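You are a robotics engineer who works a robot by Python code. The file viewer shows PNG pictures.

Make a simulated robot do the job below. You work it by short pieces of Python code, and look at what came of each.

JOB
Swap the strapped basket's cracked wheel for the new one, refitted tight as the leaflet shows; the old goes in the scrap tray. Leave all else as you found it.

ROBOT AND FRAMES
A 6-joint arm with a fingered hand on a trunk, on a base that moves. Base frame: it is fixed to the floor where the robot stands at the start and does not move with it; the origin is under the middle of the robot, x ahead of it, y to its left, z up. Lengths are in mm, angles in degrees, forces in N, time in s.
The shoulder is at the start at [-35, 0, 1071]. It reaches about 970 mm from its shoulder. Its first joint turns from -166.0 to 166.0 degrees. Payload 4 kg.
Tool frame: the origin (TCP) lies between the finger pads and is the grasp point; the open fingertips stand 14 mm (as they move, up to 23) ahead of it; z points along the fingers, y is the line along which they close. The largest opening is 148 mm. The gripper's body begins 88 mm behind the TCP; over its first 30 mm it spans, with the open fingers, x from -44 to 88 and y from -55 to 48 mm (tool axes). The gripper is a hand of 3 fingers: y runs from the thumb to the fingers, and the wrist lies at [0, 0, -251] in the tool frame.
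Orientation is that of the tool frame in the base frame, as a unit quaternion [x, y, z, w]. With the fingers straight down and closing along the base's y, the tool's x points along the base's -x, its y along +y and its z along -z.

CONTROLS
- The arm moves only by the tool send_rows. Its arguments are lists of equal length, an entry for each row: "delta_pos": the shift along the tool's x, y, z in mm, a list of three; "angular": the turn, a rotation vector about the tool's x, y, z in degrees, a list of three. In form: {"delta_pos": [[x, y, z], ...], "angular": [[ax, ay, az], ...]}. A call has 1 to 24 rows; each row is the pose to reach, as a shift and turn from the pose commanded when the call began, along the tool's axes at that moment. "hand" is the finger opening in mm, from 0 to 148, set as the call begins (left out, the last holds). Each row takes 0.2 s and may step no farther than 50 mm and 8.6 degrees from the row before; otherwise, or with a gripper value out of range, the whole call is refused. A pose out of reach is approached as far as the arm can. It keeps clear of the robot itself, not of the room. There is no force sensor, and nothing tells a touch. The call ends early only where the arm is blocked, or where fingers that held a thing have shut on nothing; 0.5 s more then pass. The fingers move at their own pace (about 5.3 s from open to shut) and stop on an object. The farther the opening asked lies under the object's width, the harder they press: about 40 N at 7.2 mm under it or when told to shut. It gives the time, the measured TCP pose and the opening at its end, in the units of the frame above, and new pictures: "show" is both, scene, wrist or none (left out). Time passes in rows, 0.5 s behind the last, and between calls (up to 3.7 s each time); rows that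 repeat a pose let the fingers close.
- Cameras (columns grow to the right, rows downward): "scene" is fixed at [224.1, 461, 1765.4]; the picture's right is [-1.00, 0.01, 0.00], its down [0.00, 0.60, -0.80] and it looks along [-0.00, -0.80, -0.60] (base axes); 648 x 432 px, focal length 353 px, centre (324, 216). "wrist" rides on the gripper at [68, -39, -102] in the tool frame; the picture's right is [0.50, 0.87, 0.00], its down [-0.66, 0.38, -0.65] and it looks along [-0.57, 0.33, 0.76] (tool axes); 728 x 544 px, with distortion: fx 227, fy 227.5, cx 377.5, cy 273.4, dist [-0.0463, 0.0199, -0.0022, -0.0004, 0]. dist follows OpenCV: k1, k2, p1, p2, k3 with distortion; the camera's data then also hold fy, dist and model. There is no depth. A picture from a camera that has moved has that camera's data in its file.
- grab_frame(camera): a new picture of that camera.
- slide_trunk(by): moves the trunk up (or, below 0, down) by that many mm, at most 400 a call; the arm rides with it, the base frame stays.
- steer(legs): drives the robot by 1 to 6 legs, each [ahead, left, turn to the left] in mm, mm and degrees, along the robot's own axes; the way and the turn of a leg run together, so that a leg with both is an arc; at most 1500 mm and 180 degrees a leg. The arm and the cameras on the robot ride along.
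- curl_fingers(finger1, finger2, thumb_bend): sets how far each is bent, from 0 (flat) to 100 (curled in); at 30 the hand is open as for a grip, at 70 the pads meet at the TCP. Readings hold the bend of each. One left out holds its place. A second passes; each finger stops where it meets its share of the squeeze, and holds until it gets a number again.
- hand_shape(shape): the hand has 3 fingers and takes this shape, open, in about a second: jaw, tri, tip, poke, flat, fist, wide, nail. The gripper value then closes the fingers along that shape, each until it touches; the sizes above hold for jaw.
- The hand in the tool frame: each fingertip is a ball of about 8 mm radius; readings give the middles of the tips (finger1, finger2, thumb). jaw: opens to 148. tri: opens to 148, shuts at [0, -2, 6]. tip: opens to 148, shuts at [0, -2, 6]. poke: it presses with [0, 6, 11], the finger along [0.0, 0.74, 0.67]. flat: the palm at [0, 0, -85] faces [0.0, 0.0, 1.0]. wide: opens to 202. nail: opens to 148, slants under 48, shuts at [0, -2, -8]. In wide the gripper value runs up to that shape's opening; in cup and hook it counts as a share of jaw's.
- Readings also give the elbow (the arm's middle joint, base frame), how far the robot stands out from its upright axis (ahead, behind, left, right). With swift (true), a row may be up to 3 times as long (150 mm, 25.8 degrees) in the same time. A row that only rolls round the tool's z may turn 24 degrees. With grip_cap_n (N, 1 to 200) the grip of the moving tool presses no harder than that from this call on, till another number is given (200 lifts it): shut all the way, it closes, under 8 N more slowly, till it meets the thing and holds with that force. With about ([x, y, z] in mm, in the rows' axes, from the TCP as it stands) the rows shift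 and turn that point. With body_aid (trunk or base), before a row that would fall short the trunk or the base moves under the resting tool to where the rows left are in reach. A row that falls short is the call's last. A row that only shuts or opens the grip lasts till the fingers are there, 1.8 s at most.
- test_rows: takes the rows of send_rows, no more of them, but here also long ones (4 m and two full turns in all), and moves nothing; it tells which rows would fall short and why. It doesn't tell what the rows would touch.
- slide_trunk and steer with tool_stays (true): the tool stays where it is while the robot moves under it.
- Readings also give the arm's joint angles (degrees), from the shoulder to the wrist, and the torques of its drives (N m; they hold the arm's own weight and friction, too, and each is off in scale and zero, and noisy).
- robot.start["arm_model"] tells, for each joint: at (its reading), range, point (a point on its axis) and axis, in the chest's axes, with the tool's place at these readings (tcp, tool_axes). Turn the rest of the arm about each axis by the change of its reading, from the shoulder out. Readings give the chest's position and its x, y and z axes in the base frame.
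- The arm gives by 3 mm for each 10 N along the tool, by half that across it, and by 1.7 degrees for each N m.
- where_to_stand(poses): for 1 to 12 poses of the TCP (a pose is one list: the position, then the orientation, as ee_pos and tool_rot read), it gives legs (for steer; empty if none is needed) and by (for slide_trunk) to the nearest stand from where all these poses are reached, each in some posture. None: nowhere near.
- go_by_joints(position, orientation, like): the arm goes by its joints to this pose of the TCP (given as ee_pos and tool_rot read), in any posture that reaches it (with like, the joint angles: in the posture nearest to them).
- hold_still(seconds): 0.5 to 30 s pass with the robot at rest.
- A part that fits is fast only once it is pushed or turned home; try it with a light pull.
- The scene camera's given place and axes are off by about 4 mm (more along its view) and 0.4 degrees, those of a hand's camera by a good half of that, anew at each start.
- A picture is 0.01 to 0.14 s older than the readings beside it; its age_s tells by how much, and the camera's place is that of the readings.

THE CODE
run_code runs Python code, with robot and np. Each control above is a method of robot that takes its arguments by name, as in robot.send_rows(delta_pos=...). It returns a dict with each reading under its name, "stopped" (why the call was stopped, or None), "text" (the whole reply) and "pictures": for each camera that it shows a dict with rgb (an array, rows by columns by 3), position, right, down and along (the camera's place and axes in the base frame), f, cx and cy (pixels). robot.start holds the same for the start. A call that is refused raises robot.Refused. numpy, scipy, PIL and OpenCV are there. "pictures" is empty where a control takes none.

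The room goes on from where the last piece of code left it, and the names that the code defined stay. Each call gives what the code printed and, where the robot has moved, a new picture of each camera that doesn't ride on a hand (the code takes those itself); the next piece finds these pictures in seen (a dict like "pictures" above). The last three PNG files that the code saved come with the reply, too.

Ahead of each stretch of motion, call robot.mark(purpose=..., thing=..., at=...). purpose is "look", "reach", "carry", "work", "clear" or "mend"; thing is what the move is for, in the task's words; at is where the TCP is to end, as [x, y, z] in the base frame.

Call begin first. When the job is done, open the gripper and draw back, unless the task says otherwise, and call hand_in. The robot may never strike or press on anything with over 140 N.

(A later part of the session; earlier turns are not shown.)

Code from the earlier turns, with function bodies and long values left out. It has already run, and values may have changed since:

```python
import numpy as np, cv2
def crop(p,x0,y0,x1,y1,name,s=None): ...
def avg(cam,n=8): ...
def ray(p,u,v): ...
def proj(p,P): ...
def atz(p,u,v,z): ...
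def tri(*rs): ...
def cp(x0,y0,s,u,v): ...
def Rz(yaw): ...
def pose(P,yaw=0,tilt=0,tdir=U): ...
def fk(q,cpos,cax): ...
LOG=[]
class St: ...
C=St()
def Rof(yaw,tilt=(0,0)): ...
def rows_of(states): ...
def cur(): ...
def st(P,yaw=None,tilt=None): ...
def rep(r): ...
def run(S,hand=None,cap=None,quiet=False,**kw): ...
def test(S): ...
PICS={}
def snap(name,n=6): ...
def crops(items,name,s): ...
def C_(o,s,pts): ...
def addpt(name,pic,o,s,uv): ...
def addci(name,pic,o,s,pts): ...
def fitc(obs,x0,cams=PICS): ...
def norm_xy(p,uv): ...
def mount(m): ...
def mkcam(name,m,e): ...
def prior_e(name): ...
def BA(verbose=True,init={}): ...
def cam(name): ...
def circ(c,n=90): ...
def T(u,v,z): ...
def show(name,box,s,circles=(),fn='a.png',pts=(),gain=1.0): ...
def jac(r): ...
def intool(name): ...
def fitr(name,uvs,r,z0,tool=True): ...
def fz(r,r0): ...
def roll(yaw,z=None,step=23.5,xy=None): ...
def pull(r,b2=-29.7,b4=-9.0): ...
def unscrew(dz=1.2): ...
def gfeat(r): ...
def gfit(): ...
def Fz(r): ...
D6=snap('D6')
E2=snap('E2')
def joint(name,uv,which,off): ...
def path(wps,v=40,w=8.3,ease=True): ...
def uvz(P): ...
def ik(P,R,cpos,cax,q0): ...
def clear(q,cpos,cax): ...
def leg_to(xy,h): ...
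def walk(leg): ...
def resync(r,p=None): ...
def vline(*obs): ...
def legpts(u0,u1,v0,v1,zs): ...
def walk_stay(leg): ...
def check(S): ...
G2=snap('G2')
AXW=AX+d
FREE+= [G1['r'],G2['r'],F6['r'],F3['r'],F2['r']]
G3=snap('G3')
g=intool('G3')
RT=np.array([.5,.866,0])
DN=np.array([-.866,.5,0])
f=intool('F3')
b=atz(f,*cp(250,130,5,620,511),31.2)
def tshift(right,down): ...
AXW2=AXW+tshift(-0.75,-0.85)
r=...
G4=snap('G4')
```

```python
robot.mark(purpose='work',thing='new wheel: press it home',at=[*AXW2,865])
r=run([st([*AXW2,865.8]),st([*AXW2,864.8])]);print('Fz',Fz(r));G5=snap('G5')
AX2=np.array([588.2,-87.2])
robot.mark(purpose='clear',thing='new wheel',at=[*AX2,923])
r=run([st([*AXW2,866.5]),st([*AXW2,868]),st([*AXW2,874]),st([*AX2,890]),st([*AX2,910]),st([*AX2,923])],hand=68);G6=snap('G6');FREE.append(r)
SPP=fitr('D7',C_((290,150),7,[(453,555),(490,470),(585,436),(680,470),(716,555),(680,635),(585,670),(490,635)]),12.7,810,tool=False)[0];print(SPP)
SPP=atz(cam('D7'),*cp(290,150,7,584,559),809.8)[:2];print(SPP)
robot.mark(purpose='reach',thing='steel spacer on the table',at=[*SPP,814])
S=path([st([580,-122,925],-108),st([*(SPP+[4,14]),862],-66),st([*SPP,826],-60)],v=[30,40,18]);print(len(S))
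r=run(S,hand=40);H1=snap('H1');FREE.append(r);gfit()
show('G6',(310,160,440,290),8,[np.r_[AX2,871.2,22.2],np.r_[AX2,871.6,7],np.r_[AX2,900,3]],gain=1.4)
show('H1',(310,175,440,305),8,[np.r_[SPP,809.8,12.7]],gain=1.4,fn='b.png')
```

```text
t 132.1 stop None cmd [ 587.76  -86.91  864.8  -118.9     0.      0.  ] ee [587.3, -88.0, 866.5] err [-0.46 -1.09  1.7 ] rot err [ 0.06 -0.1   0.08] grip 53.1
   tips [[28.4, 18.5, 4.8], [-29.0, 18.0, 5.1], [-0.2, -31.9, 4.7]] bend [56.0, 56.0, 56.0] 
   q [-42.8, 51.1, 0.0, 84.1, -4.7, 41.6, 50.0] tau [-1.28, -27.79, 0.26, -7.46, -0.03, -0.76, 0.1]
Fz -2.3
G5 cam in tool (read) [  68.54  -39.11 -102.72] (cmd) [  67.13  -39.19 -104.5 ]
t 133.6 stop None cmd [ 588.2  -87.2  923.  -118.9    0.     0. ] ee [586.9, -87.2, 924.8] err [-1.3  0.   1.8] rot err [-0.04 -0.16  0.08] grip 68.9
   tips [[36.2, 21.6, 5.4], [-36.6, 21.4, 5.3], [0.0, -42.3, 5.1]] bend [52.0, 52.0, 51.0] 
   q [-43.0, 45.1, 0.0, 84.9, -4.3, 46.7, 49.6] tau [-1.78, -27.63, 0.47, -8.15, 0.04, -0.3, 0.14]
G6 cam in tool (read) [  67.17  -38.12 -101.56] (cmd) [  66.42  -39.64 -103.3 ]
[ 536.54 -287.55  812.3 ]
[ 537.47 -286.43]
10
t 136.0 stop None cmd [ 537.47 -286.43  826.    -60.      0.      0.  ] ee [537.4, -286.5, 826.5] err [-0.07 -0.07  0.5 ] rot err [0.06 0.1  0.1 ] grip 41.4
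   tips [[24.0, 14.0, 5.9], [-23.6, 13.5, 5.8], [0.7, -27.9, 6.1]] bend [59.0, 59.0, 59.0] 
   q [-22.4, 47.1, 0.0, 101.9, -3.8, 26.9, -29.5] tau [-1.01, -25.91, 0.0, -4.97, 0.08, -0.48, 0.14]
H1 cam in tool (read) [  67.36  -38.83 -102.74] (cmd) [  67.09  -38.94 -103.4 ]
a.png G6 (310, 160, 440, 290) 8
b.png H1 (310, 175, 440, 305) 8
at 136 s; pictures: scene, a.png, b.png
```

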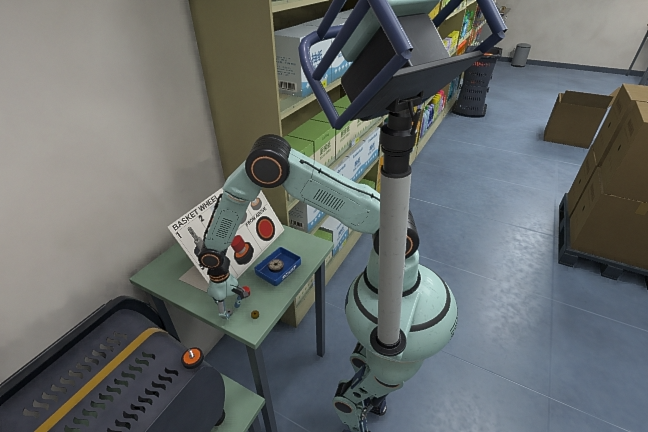

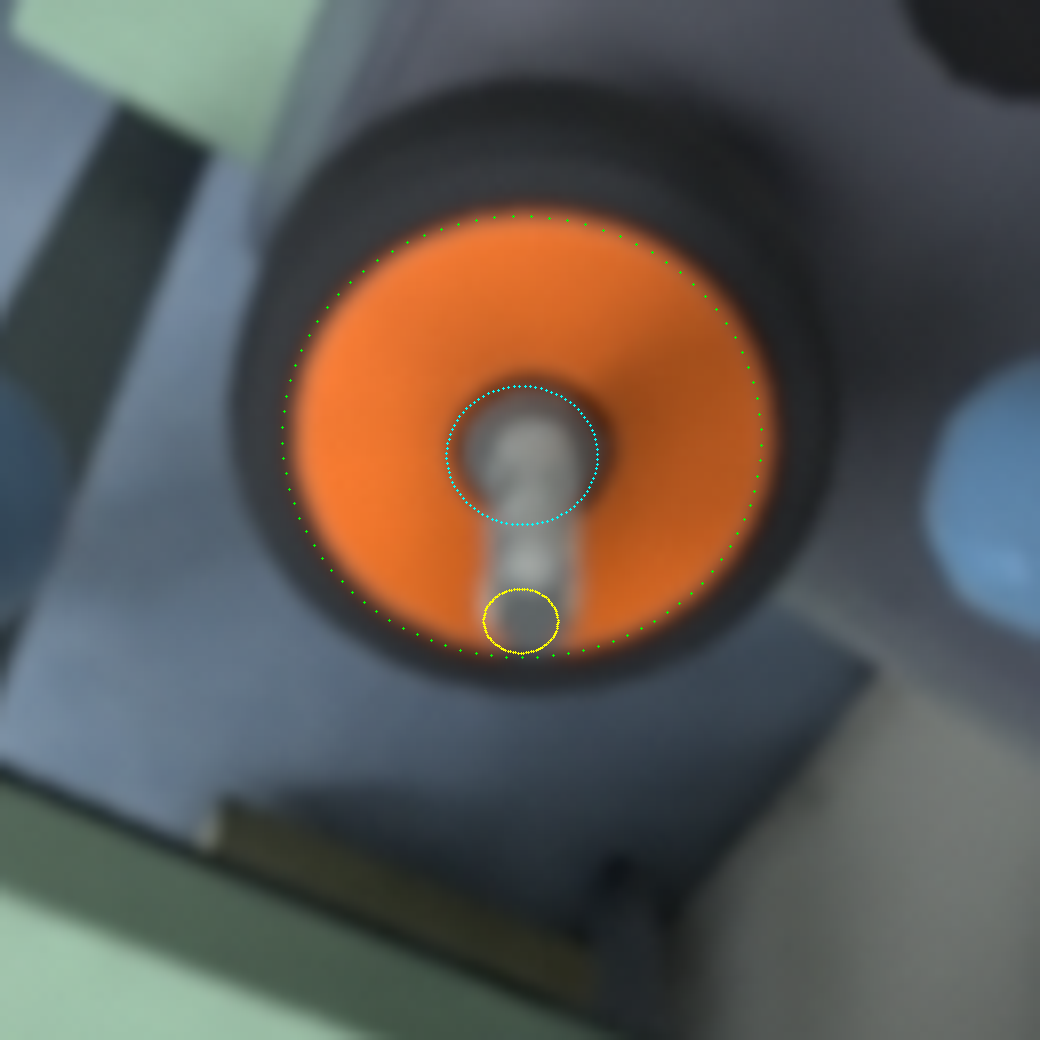

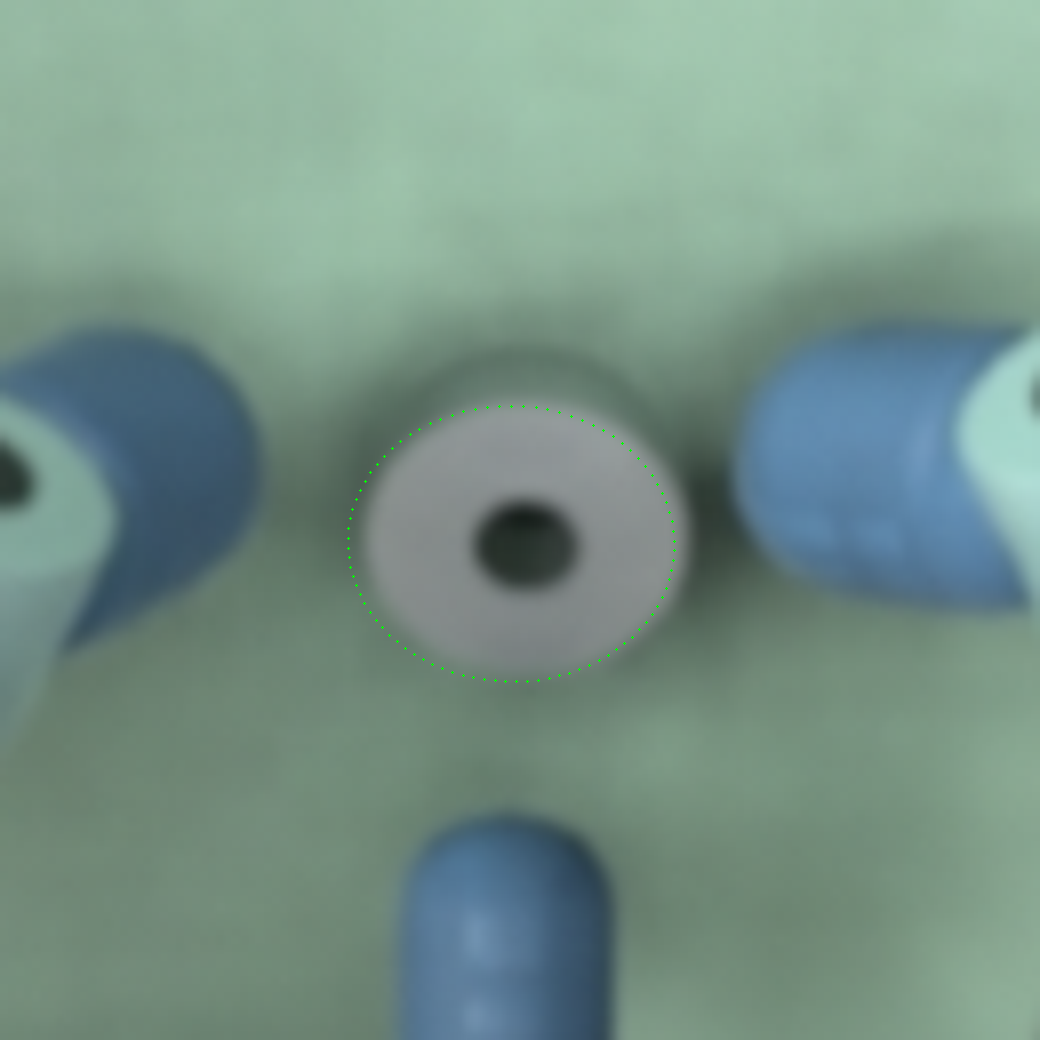

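```python
h=atz(intool('H1'),*cp(310,175,8,525,546),826.7-809.8);print(h@RT,h@DN)
SP2=SPP+tshift(h@RT,h@DN)
r=run([st([*SP2,z]) for z in (821,816.5,814,812.9)]);print('Fz',Fz(r));H2=snap('H2')
if Fz(r)<-1.5:
    r=run([cur()],hand=18,cap=12);print('Fz',Fz(r));H3=snap('H3')
    crops([(D6,325,205,425,295),(H2,325,205,425,295),(H3,325,205,425,295)],'a.png',6)
```

```text
1.06826528175867 -0.3954354077633071
t 137.1 stop None cmd [ 537.66 -285.31  812.9   -60.      0.      0.  ] ee [538.2, -286.0, 814.2] err [ 0.54 -0.69  1.3 ] rot err [ 0.    0.   -0.16] grip 41.6
   tips [[24.5, 12.2, 5.5], [-23.7, 12.6, 5.6], [0.7, -27.9, 6.1]] bend [60.0, 59.0, 59.0] 
   q [-22.6, 48.7, 0.0, 101.3, -4.0, 25.9, -28.9] tau [-2.47, -23.59, -0.15, -3.22, -0.05, -0.41, 0.25]
Fz -6.2
H2 cam in tool (read) [  68.56  -39.53 -101.5 ] (cmd) [  67.8   -39.21 -102.8 ]
t 137.9 stop None cmd [ 537.66 -285.31  812.9   -60.      0.      0.  ] ee [538.0, -285.8, 812.4] err [ 0.34 -0.49 -0.5 ] rot err [-0.04  0.16 -0.16] grip 31.8
   tips [[14.4, 7.2, 2.6], [-14.4, 8.6, 2.9], [-0.2, -19.0, 4.1]] bend [67.0, 67.0, 62.0] 
   q [-22.6, 48.9, 0.0, 101.2, -4.0, 25.9, -28.9] tau [-1.49, -26.88, 0.43, -4.58, -0.04, -0.43, 0.17]
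Fz 0.4
H3 cam in tool (read) [  67.92  -39.76 -103.84] (cmd) [  67.35  -39.24 -103.5 ]
at 138 s; pictures: scene, a.png
```

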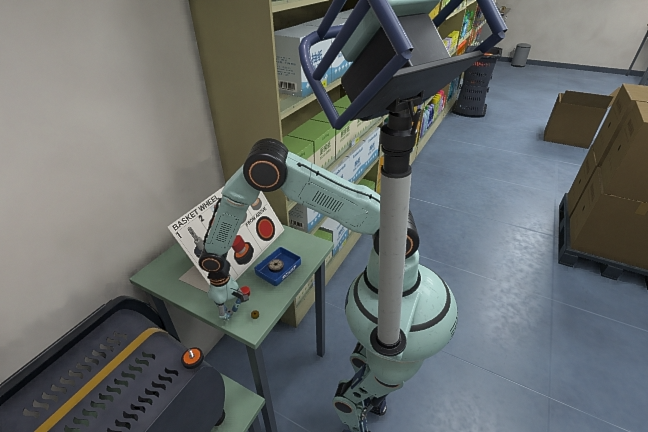

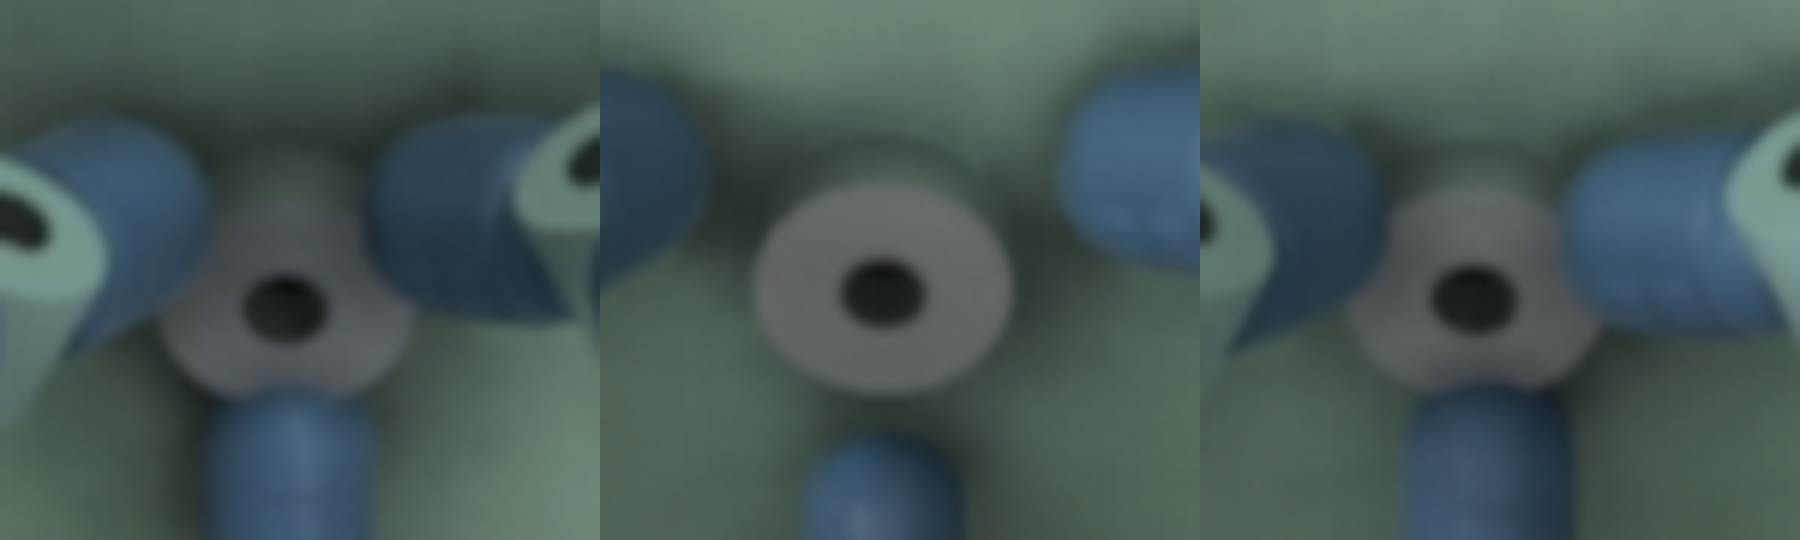

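```python
robot.mark(purpose='carry',thing='steel spacer: onto the axle',at=[*AX2,885])
r=run([st([*SP2,z]) for z in (815.5,821,828)]);print('Fz',Fz(r));H4=snap('H4')
crops([(H3,325,205,425,295),(H4,325,205,425,295)],'a.png',9)
```

```text
t 139.0 stop None cmd [ 537.66 -285.31  828.    -60.      0.      0.  ] ee [537.4, -285.9, 826.6] err [-0.26 -0.59 -1.4 ] rot err [-0.04  0.16 -0.  ] grip 26.2
   tips [[12.0, 7.8, 3.8], [-12.4, 8.1, 3.7], [-0.1, -16.9, 3.2]] bend [68.0, 68.0, 63.0] 
   q [-22.6, 46.9, 0.0, 101.8, -3.8, 27.2, -29.2] tau [-1.67, -26.83, 0.11, -5.95, -0.03, -0.29, 0.18]
Fz 1.5
H4 cam in tool (read) [  67.13  -38.82 -103.45] (cmd) [  66.67  -39.06 -102.2 ]
at 139 s; pictures: scene, a.png
```

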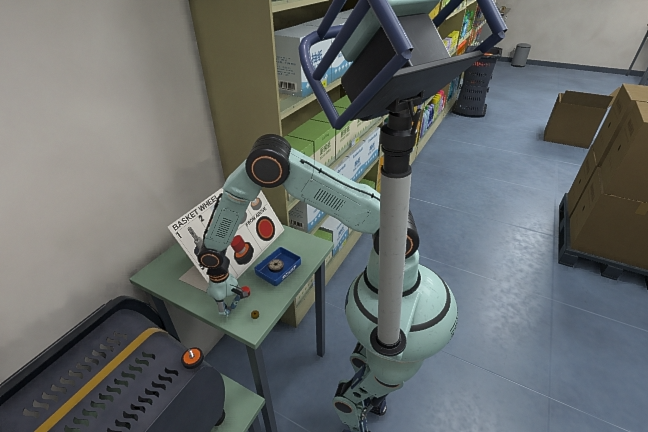

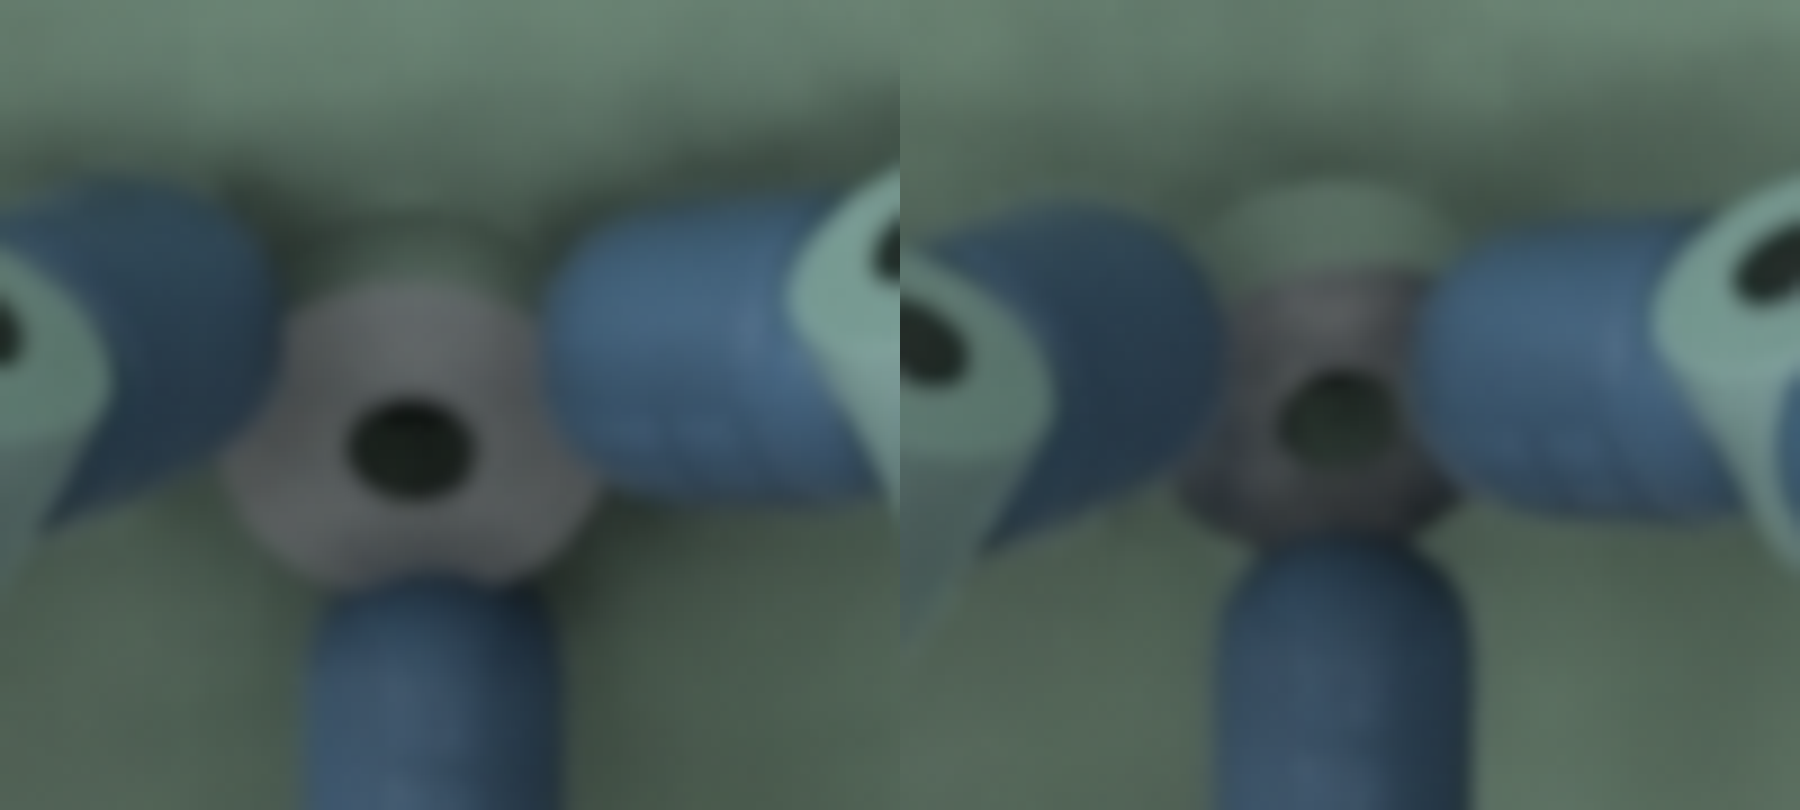

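```python
def onaxis(name,uv,down=0):
    o,d=ray(intool(name),*uv);t=(down-o@DN)/(d@DN);X=o+d*t;return np.round([X@RT,X[2]],2)
for n,uv in dict(D6=cp(325,205,6,286,310),H1=cp(310,175,8,525,546),H2=cp(325,205,6,283,293),H3=cp(325,205,9,411,450),H4=cp(325,205,9,437,419),D7=cp(290,150,7,584,559)).items():
    prior_e(n);print(n,'right,z if on axis',onaxis(n,uv),'cmd',PICS[n]['cmd'][:3],'e',np.mean(PICS[n]['e123'],0)[:3])
print('thickness H1',onaxis('H1',cp(310,175,8,525,343),-13)[1]-onaxis('H1',cp(310,175,8,525,398),-13)[1])
print('thickness D4',onaxis('D4',cp(315,190,8,462,316),-12.6)[1]-onaxis('D4',cp(315,190,8,462,386),-12.6)[1])
print(tri(ray(cam('D7'),*cp(290,150,7,584,559)),ray(cam('H1'),*cp(310,175,8,525,546)),ray(cam('G1'),*cp(290,140,6,309,986))))
w=avg('wrist',6);crops([(H4,325,205,425,295),(w,325,205,425,295)],'a.png',9)
```

```text
D6 right,z if on axis [-0.59  3.47] cmd [ 536.49 -286.37  814.2 ] e [0.27 0.59 0.41]
H1 right,z if on axis [ 1.07 17.5 ] cmd [ 537.47 -286.43  826.  ] e [ 0.13 -0.09  0.41]
H2 right,z if on axis [-0.92  6.26] cmd [ 537.66 -285.31  812.9 ] e [0.16 0.07 0.93]
H3 right,z if on axis [-1.78  5.1 ] cmd [ 537.66 -285.31  812.9 ] e [ 0.04  0.06 -0.06]
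H4 right,z if on axis [-0.13  8.56] cmd [ 537.66 -285.31  828.  ] e [ 0.24 -0.3  -0.58]
D7 right,z if on axis [-0.5  33.96] cmd [ 536.49 -286.37  845.  ] e [ 0.59  0.09 -1.23]
thickness H1 8.64
thickness D4 9.34
(array([ 538.13, -285.75,  808.47]), [0.2, 0.1, 0.1])
at 139 s; pictures: a.png
```

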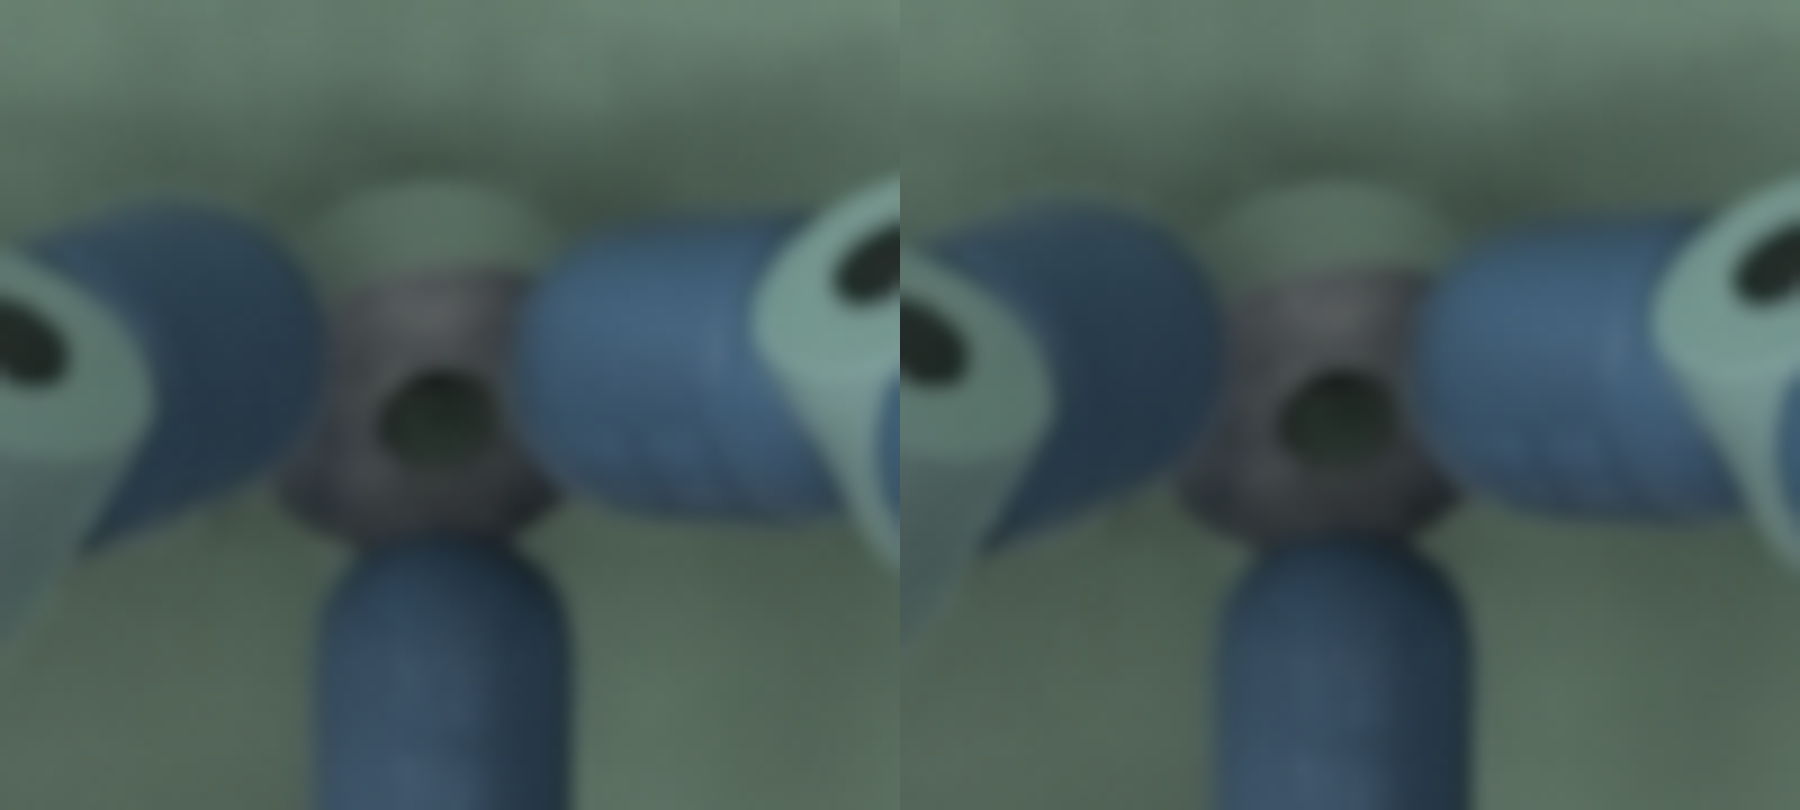

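```python
robot.mark(purpose='mend',thing='steel spacer: grip it anew',at=[*SP2,814.6])
run([st([*SP2,z]) for z in (823,820,819)],quiet=True)
r=run([cur()],hand=34);H5=snap('H5');FREE+=[r,H4['r']];gfit()
show('H5',(325,195,425,295),9,[np.r_[SP2,808.5,12.6]],gain=1.4)
```

```text
t 139.6 stop stopped in row 2: the held thing left the tool; the commanded pose is now the measured one cmd [ 537.66 -285.31  819.    -60.      0.      0.  ] ee [538.1, -286.1, 822.9] err [ 0.44 -0.79  3.9 ] rot err [-0.04  0.16 -0.1 ] grip 16.7
   tips [[11.2, 6.0, 5.4], [-10.4, 5.9, 3.5], [0.4, -13.7, 3.1]] bend [68.0, 68.0, 65.0] 
   q [-22.6, 47.7, 0.0, 101.5, -3.9, 26.7, -29.1] tau [-1.8, -25.73, 0.22, -4.18, -0.15, -0.38, 0.17]
time_s: 139.6
ee_pos: [538.1, -286.1, 822.9]
tool_rot: [0.501, 0.866, -0.001, -0.001]
grip_width: 16.7
shape: jaw
bend: [68.0, 68.0, 65.0]
fingertips: [[11.2, 6.0, 5.4], [-10.4, 5.9, 3.5], [0.4, -13.7, 3.1]]
joint angles: [-22.6, 47.7, 0.0, 101.5, -3.9, 26.7, -29.1]
joint torques: [-1.8, -25.73, 0.22, -4.18, -0.15, -0.38, 0.17]
elbow: [348.1, -285.9, 1365.3]
joints allow a turn about the tool's z of: [200.0, -140.0]
trunk travel left (down, up): [-311.0, 6.0]
robot x, y, heading: [41.5, -270.6, -25.1]
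stands out: [517.0, 260.0, 359.0, 260.0]
chest position: [4.8, -251.2, 1165.1]
chest axes: [[0.9024, -0.4236, -0.0789], [0.4249, 0.9052, 0.0], [0.0714, -0.0335, 0.9969]]
stopped in row 2: the held thing left the tool; the commanded pose is now the measured one
Traceback (most recent call last):
  File "code60", line 3, in <module>
    run([st([*SP2,z]) for z in (823,820,819)],quiet=True)
    ~~~^^^^^^^^^^^^^^^^^^^^^^^^^^^^^^^^^^^^^^^^^^^^^^^^^^
  File "code7", line 44, in run
    if r['stopped']: print(r['text']); raise RuntimeError('stopped')
                                       ^^^^^^^^^^^^^^^^^^^^^^^^^^^^^
RuntimeError: stopped
at 140 s; pictures: scene
```

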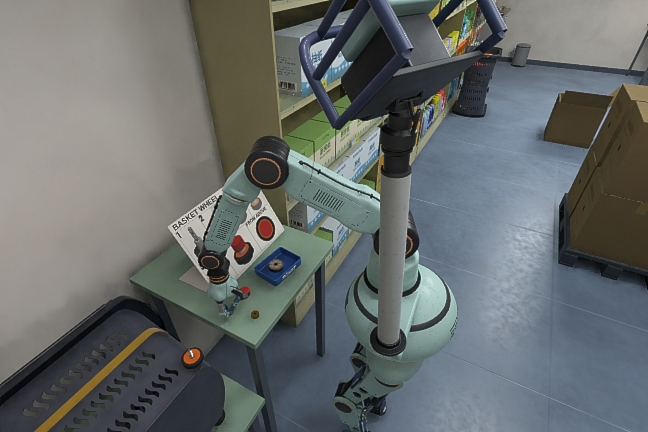

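```python
H5=snap('H5');resync(C.r,H5)
show('H5',(300,170,450,320),7,[np.r_[SP2,808.5,12.6]],gain=1.4)
```

```text
H5 cam in tool (read) [  67.25  -40.67 -103.04] (cmd) [  66.34  -40.29 -107.1 ]
pose estimates [[ 538.29 -284.29  821.48]
 [ 538.1  -286.1   822.9 ]
 [ 537.3  -287.4   823.98]] [array([-0.02,  0.02, -0.02]), array([-0.04,  0.16, -0.1 ]), array([-0.07,  0.14,  0.01])]
now [ 537.9  -285.93  822.79  -60.04   -0.04    0.11]
a.png H5 (300, 170, 450, 320) 7
at 140 s; pictures: a.png
```

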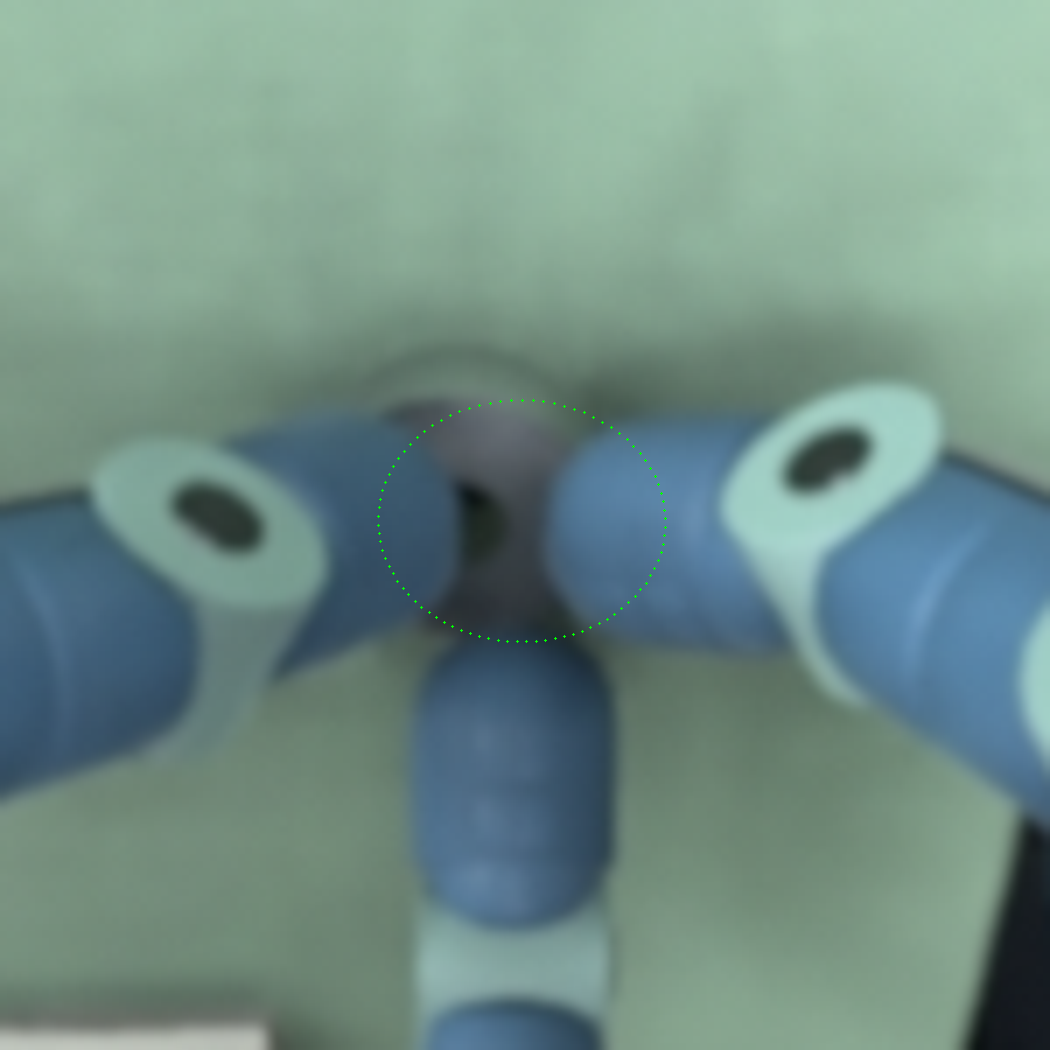

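```python
SP3=atz(cam('H5'),*cp(300,170,7,459,521),808.5)[:2];print(SP3)
robot.mark(purpose='mend',thing='steel spacer: grip it anew',at=[*SP3,808])
run([st([*C.P[:2],828],tilt=(0,0)),st([*SP3,840],tilt=(0,0)),st([*SP3,846],tilt=(0,0))],hand=40)
r=robot.hand_shape(shape='nail');C.r=r;rep(r)
r=run([st([*SP3,z]) for z in np.linspace(845.5,834,21)],hand=36);H6=snap('H6')
show('H6',(200,130,550,420),4,[np.r_[SP3,808.5,12.6]],gain=1.3)
```

```text
[ 534.26 -289.72]
t 140.6 stop None cmd [ 534.26 -289.72  846.    -60.04    0.      0.  ] ee [535.5, -290.3, 844.5] err [ 1.24 -0.58 -1.5 ] rot err [-0.04  0.16 -0.06] grip 40.7
   tips [[23.4, 13.6, 6.2], [-23.9, 13.6, 6.7], [0.4, -28.1, 5.9]] bend [59.0, 59.0, 59.0] 
   q [-22.1, 44.5, 0.0, 103.0, -3.6, 28.3, -29.9] tau [-1.23, -25.45, 0.13, -5.89, 0.01, -0.3, 0.13]
t 141.5 stop None cmd [ 534.26 -289.72  846.    -60.04    0.      0.  ] ee [535.3, -290.4, 844.2] err [ 1.04 -0.68 -1.8 ] rot err [-0.14  0.21 -0.06] grip 138.3
   tips [[70.7, 40.0, 5.2], [-70.7, 39.8, 6.1], [0.0, -82.1, 6.4]] bend [31.0, 31.0, 33.0] 
   q [-22.1, 44.6, 0.0, 103.0, -3.6, 28.4, -29.9] tau [-1.54, -26.34, 0.03, -5.19, -0.04, -0.46, 0.19]
t 148.4 stop None cmd [ 534.26 -289.72  834.    -60.04    0.      0.  ] ee [534.1, -289.5, 834.6] err [-0.16  0.22  0.6 ] rot err [-0.04  0.16  0.04] grip 35.7
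   tips [[21.6, 13.0, -7.2], [-21.6, 11.8, -8.3], [-0.1, -25.7, -8.9]] bend [65.0, 65.0, 54.0] 
   q [-22.2, 45.9, 0.0, 102.7, -3.7, 27.3, -29.6] tau [-1.69, -26.28, 0.23, -5.45, -0.11, -0.51, 0.24]
H6 cam in tool (read) [  66.44  -38.64 -102.15] (cmd) [  66.62  -38.43 -102.9 ]
a.png H6 (200, 130, 550, 420) 4
at 148 s; pictures: scene, a.png
```

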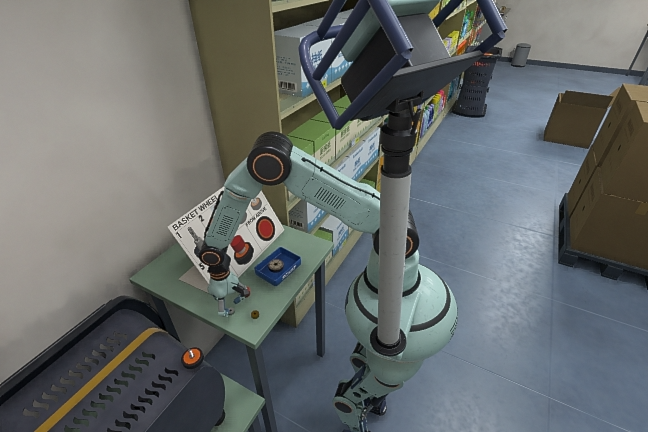

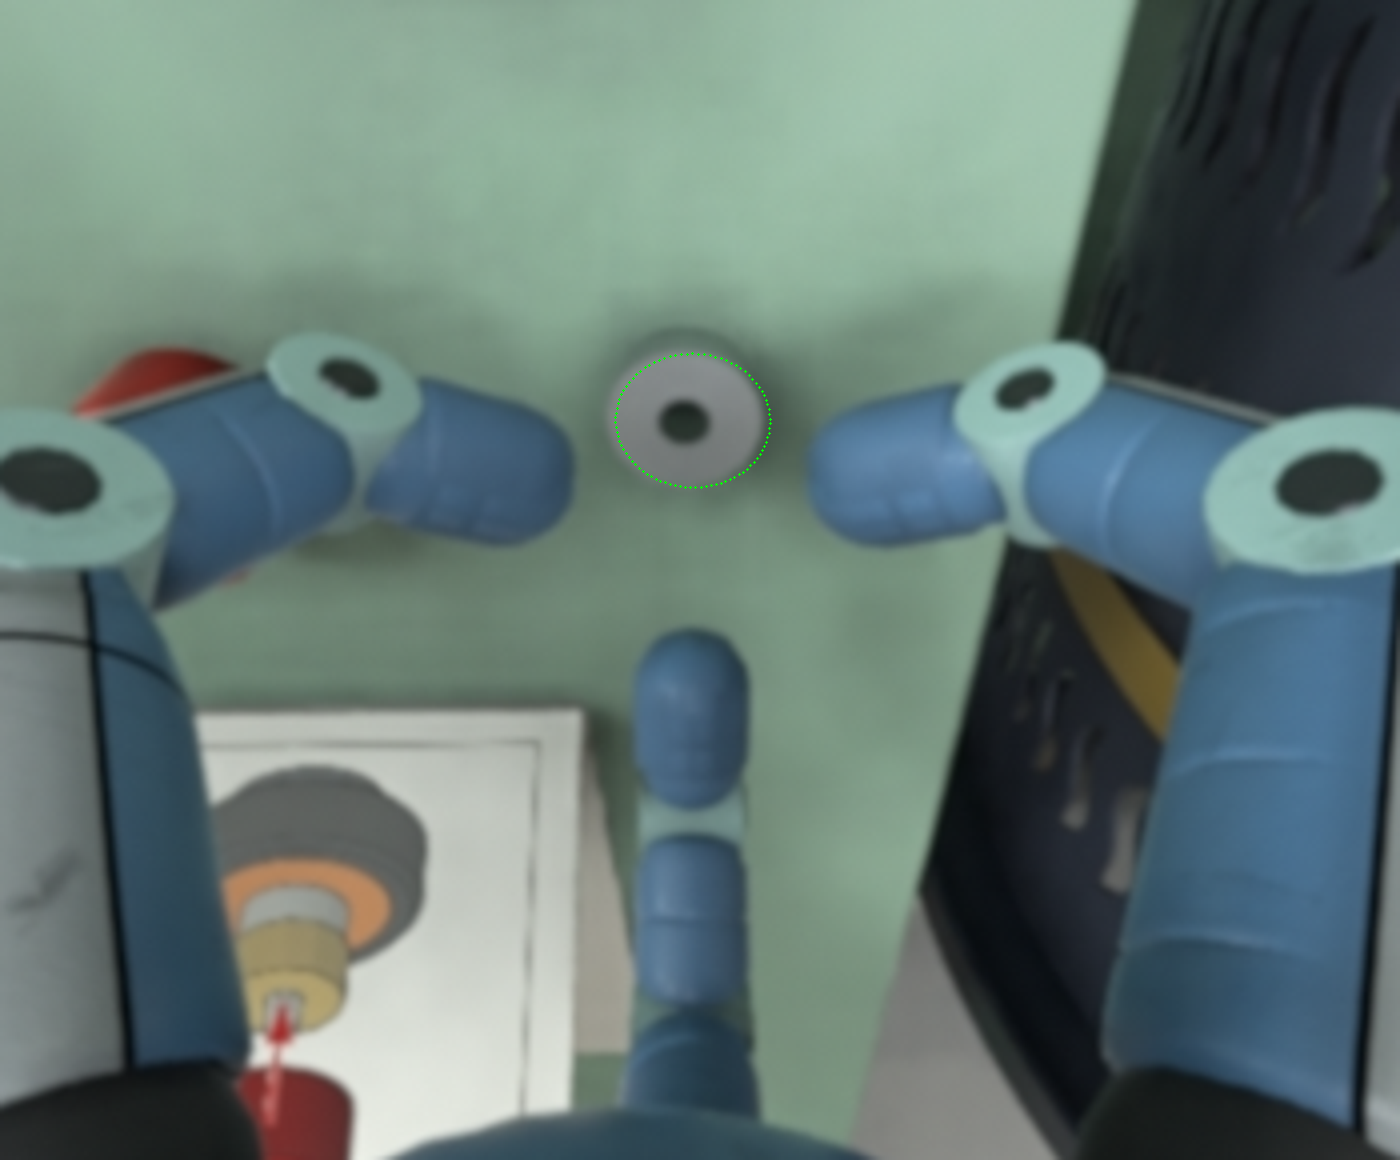

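```python
h=atz(intool('H6'),*cp(200,130,4,684,422),834.3-808.5);print(h@RT,h@DN)
SP4=SP3+tshift(h@RT,h@DN);FREE+=[H4['r'],H5['r'],H6['r'],LOG[-2][1]];gfit();print([Fz(x) for x in FREE[-6:]])
r=run([st([*SP4,z]) for z in (828,817,808,803,801.3)]);print('Fz',Fz(r))
z=801.3
while Fz(r)>-2.0 and z>796:
    z-=1.0;r=run([st([*SP4,z])],quiet=True);print(z,'Fz',Fz(r),r['ee_pos'],r['fingertips'])
H7=snap('H7')
show('H7',(300,200,450,340),7,[np.r_[SP4,808.5,12.6]],gain=1.4)
```

```text
-1.9903910763240809 -0.5312778091187598
[-0.5, -0.7, 1.5, -1.7, 0.6, -0.3]
t 149.7 stop None cmd [ 532.8  -291.18  801.3   -60.04    0.      0.  ] ee [534.3, -291.5, 799.9] err [ 1.5  -0.32 -1.4 ] rot err [ 0.    0.   -0.06] grip 35.7
   tips [[21.6, 13.0, -7.2], [-21.6, 11.8, -8.3], [-0.1, -25.7, -8.9]] bend [65.0, 65.0, 54.0] 
   q [-21.8, 50.2, 0.0, 101.4, -4.1, 24.4, -29.6] tau [-1.62, -27.52, 0.08, -4.9, -0.15, -0.52, 0.18]
Fz 1.8
800.3 Fz 0.8 [534.3, -291.5, 800.2] [[21.6, 13.0, -7.2], [-21.6, 11.8, -8.3], [-0.1, -25.7, -8.9]]
799.3 Fz -0.9 [533.7, -291.5, 800.0] [[21.6, 13.0, -7.2], [-21.6, 11.8, -8.3], [-0.1, -25.7, -8.9]]
798.3 Fz -6.2 [533.7, -291.6, 799.8] [[21.6, 13.0, -7.2], [-21.7, 11.7, -8.8], [-0.1, -25.7, -8.9]]
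H7 cam in tool (read) [  68.44  -40.39 -103.1 ] (cmd) [  67.5   -40.05 -104.6 ]
a.png H7 (300, 200, 450, 340) 7
at 151 s; pictures: scene, a.png
```

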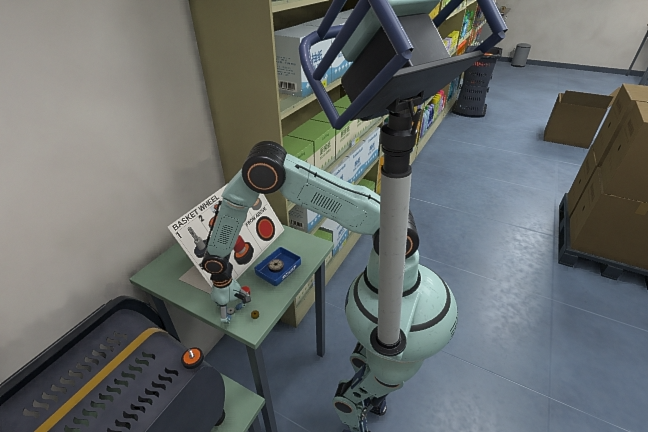

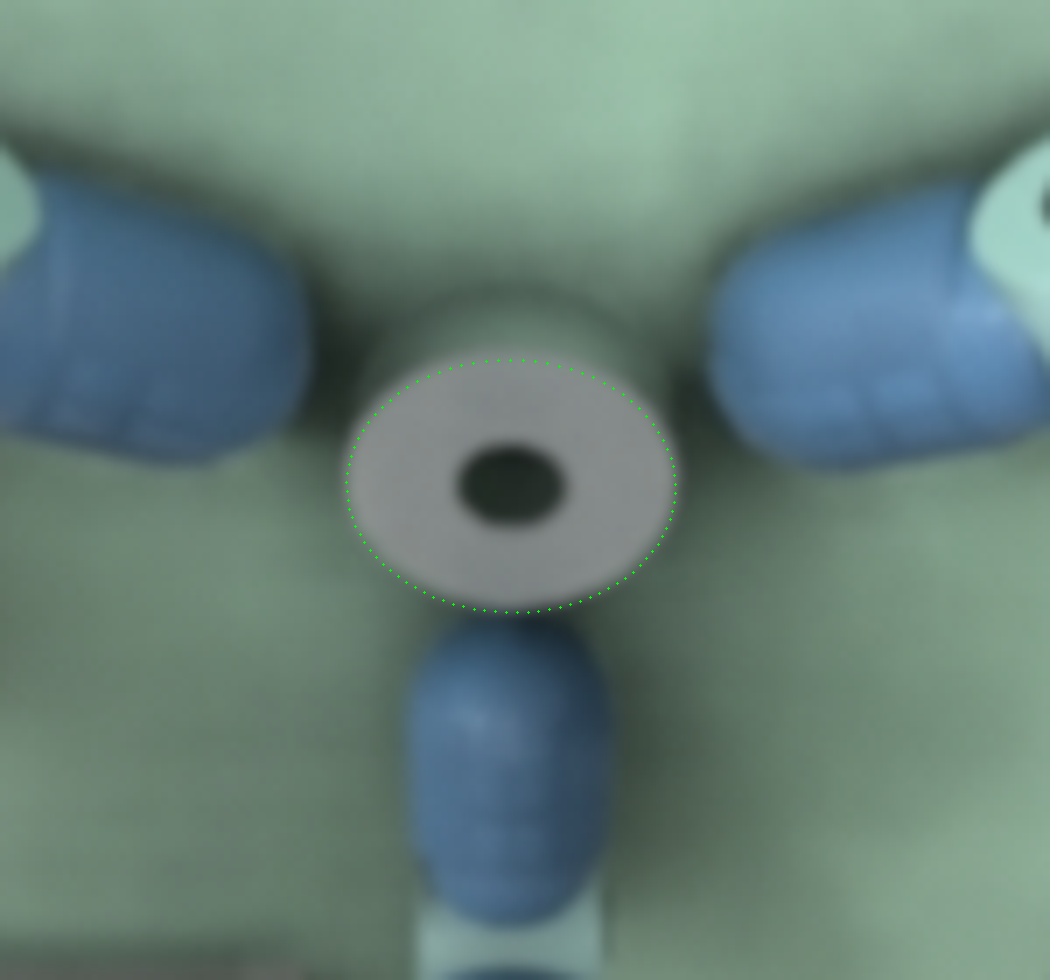

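```python
r=run([st([*SP4,799.1])]+[st([*SP4,799.1])]*3,hand=0,cap=5);print('Fz',Fz(r));H8=snap('H8')
crops([(H7,320,220,430,320),(H8,320,220,430,320)],'a.png',8)
```

```text
t 152.7 stop None cmd [ 532.8  -291.18  799.1   -60.04    0.      0.  ] ee [533.0, -290.9, 799.8] err [0.2  0.28 0.7 ] rot err [0.06 0.1  0.04] grip 22.4
   tips [[16.1, 9.3, -9.6], [-14.5, 7.6, -8.6], [0.2, -18.7, -8.4]] bend [70.0, 71.0, 57.0] 
   q [-21.9, 50.3, 0.0, 101.6, -4.2, 24.0, -29.4] tau [-1.65, -25.37, 0.5, -4.52, -0.08, -0.41, 0.12]
Fz -2.2
H8 cam in tool (read) [  67.95  -40.3  -100.74] (cmd) [  67.9   -39.93 -101.6 ]
at 153 s; pictures: scene, a.png
```

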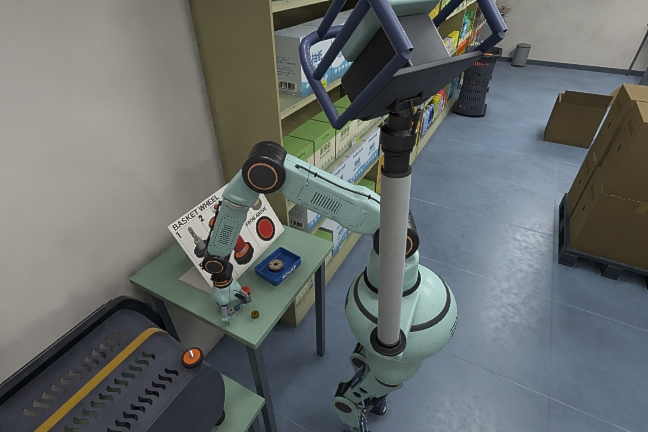

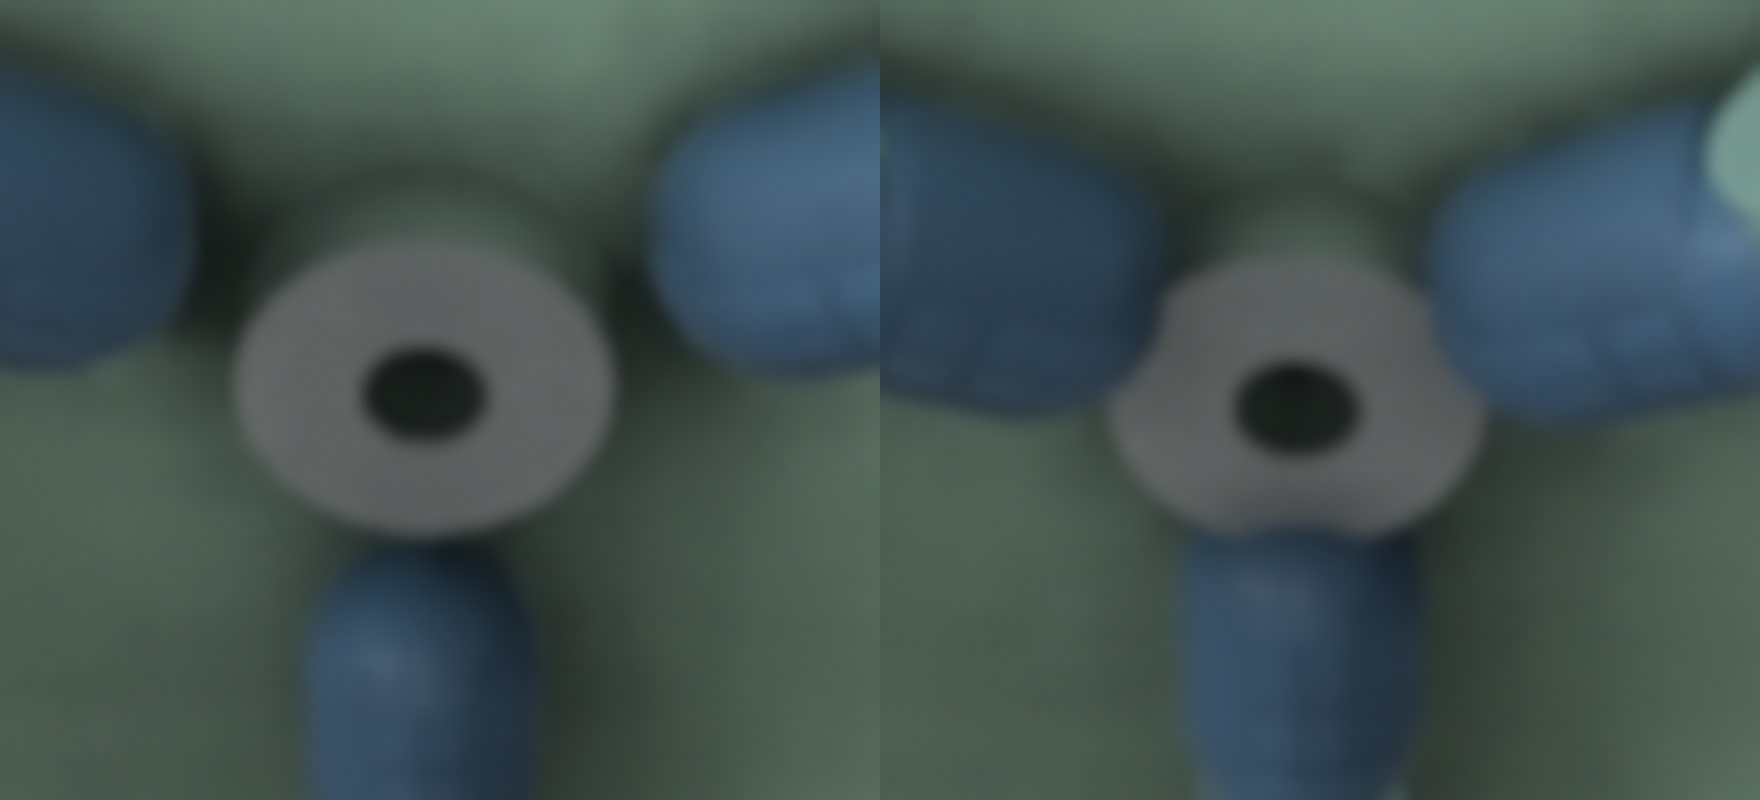

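```python
robot.mark(purpose='carry',thing='steel spacer: onto the axle',at=[*AX2,872])
def hole(name,uv0,R=11):
    a=PICS[name]['rgb'].sum(2);u,v=uv0
    for i in range(4):
        yy,xx=np.mgrid[:a.shape[0],:a.shape[1]];d=np.hypot(xx-u,(yy-v)/0.8)
        ring=np.median(a[(d>R-1)&(d<R+1)]);core=np.median(a[d<4]);wt=np.clip((ring-a)/(ring-core)*2.5-0.75,0,1)*(d<R)
        u,v=(wt*xx).sum()/wt.sum(),(wt*yy).sum()/wt.sum()
    cov=np.cov(np.array([xx[wt>0],yy[wt>0]]),aweights=wt[wt>0]);return np.array([u,v]),np.round([2*cov[0,0]**.5,2*cov[1,1]**.5,cov[0,1]],2)
r=run([st([*SP4,z]) for z in (803,809,815)]);print('Fz',Fz(r));H9=snap('H9')
for n in('H7','H8','H9'):print(n,hole(n,(372,270)))
crops([(H8,320,220,430,320),(H9,320,220,430,320)],'a.png',8)
```

```text
t 153.7 stop None cmd [ 532.8  -291.18  815.    -60.04    0.      0.  ] ee [533.1, -291.0, 816.3] err [0.3  0.18 1.3 ] rot err [0.06 0.1  0.04] grip 22.0
   tips [[16.1, 9.3, -9.6], [-14.5, 7.6, -8.6], [0.2, -18.7, -8.4]] bend [70.0, 71.0, 57.0] 
   q [-21.9, 48.2, 0.0, 102.4, -4.0, 25.3, -29.6] tau [-1.41, -26.24, 0.11, -5.44, -0.01, -0.27, 0.16]
Fz 0.3
H9 cam in tool (read) [  68.42  -40.5  -102.94] (cmd) [  68.22  -40.09 -104.4 ]
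H7 (array([372.52, 268.88]), array([7.67, 5.94, 0.22]))
H8 (array([371.57, 270.65]), array([7.72, 5.89, 0.39]))
H9 (array([371.52, 270.61]), array([7.97, 5.77, 0.6 ]))
at 154 s; pictures: scene, a.png
```

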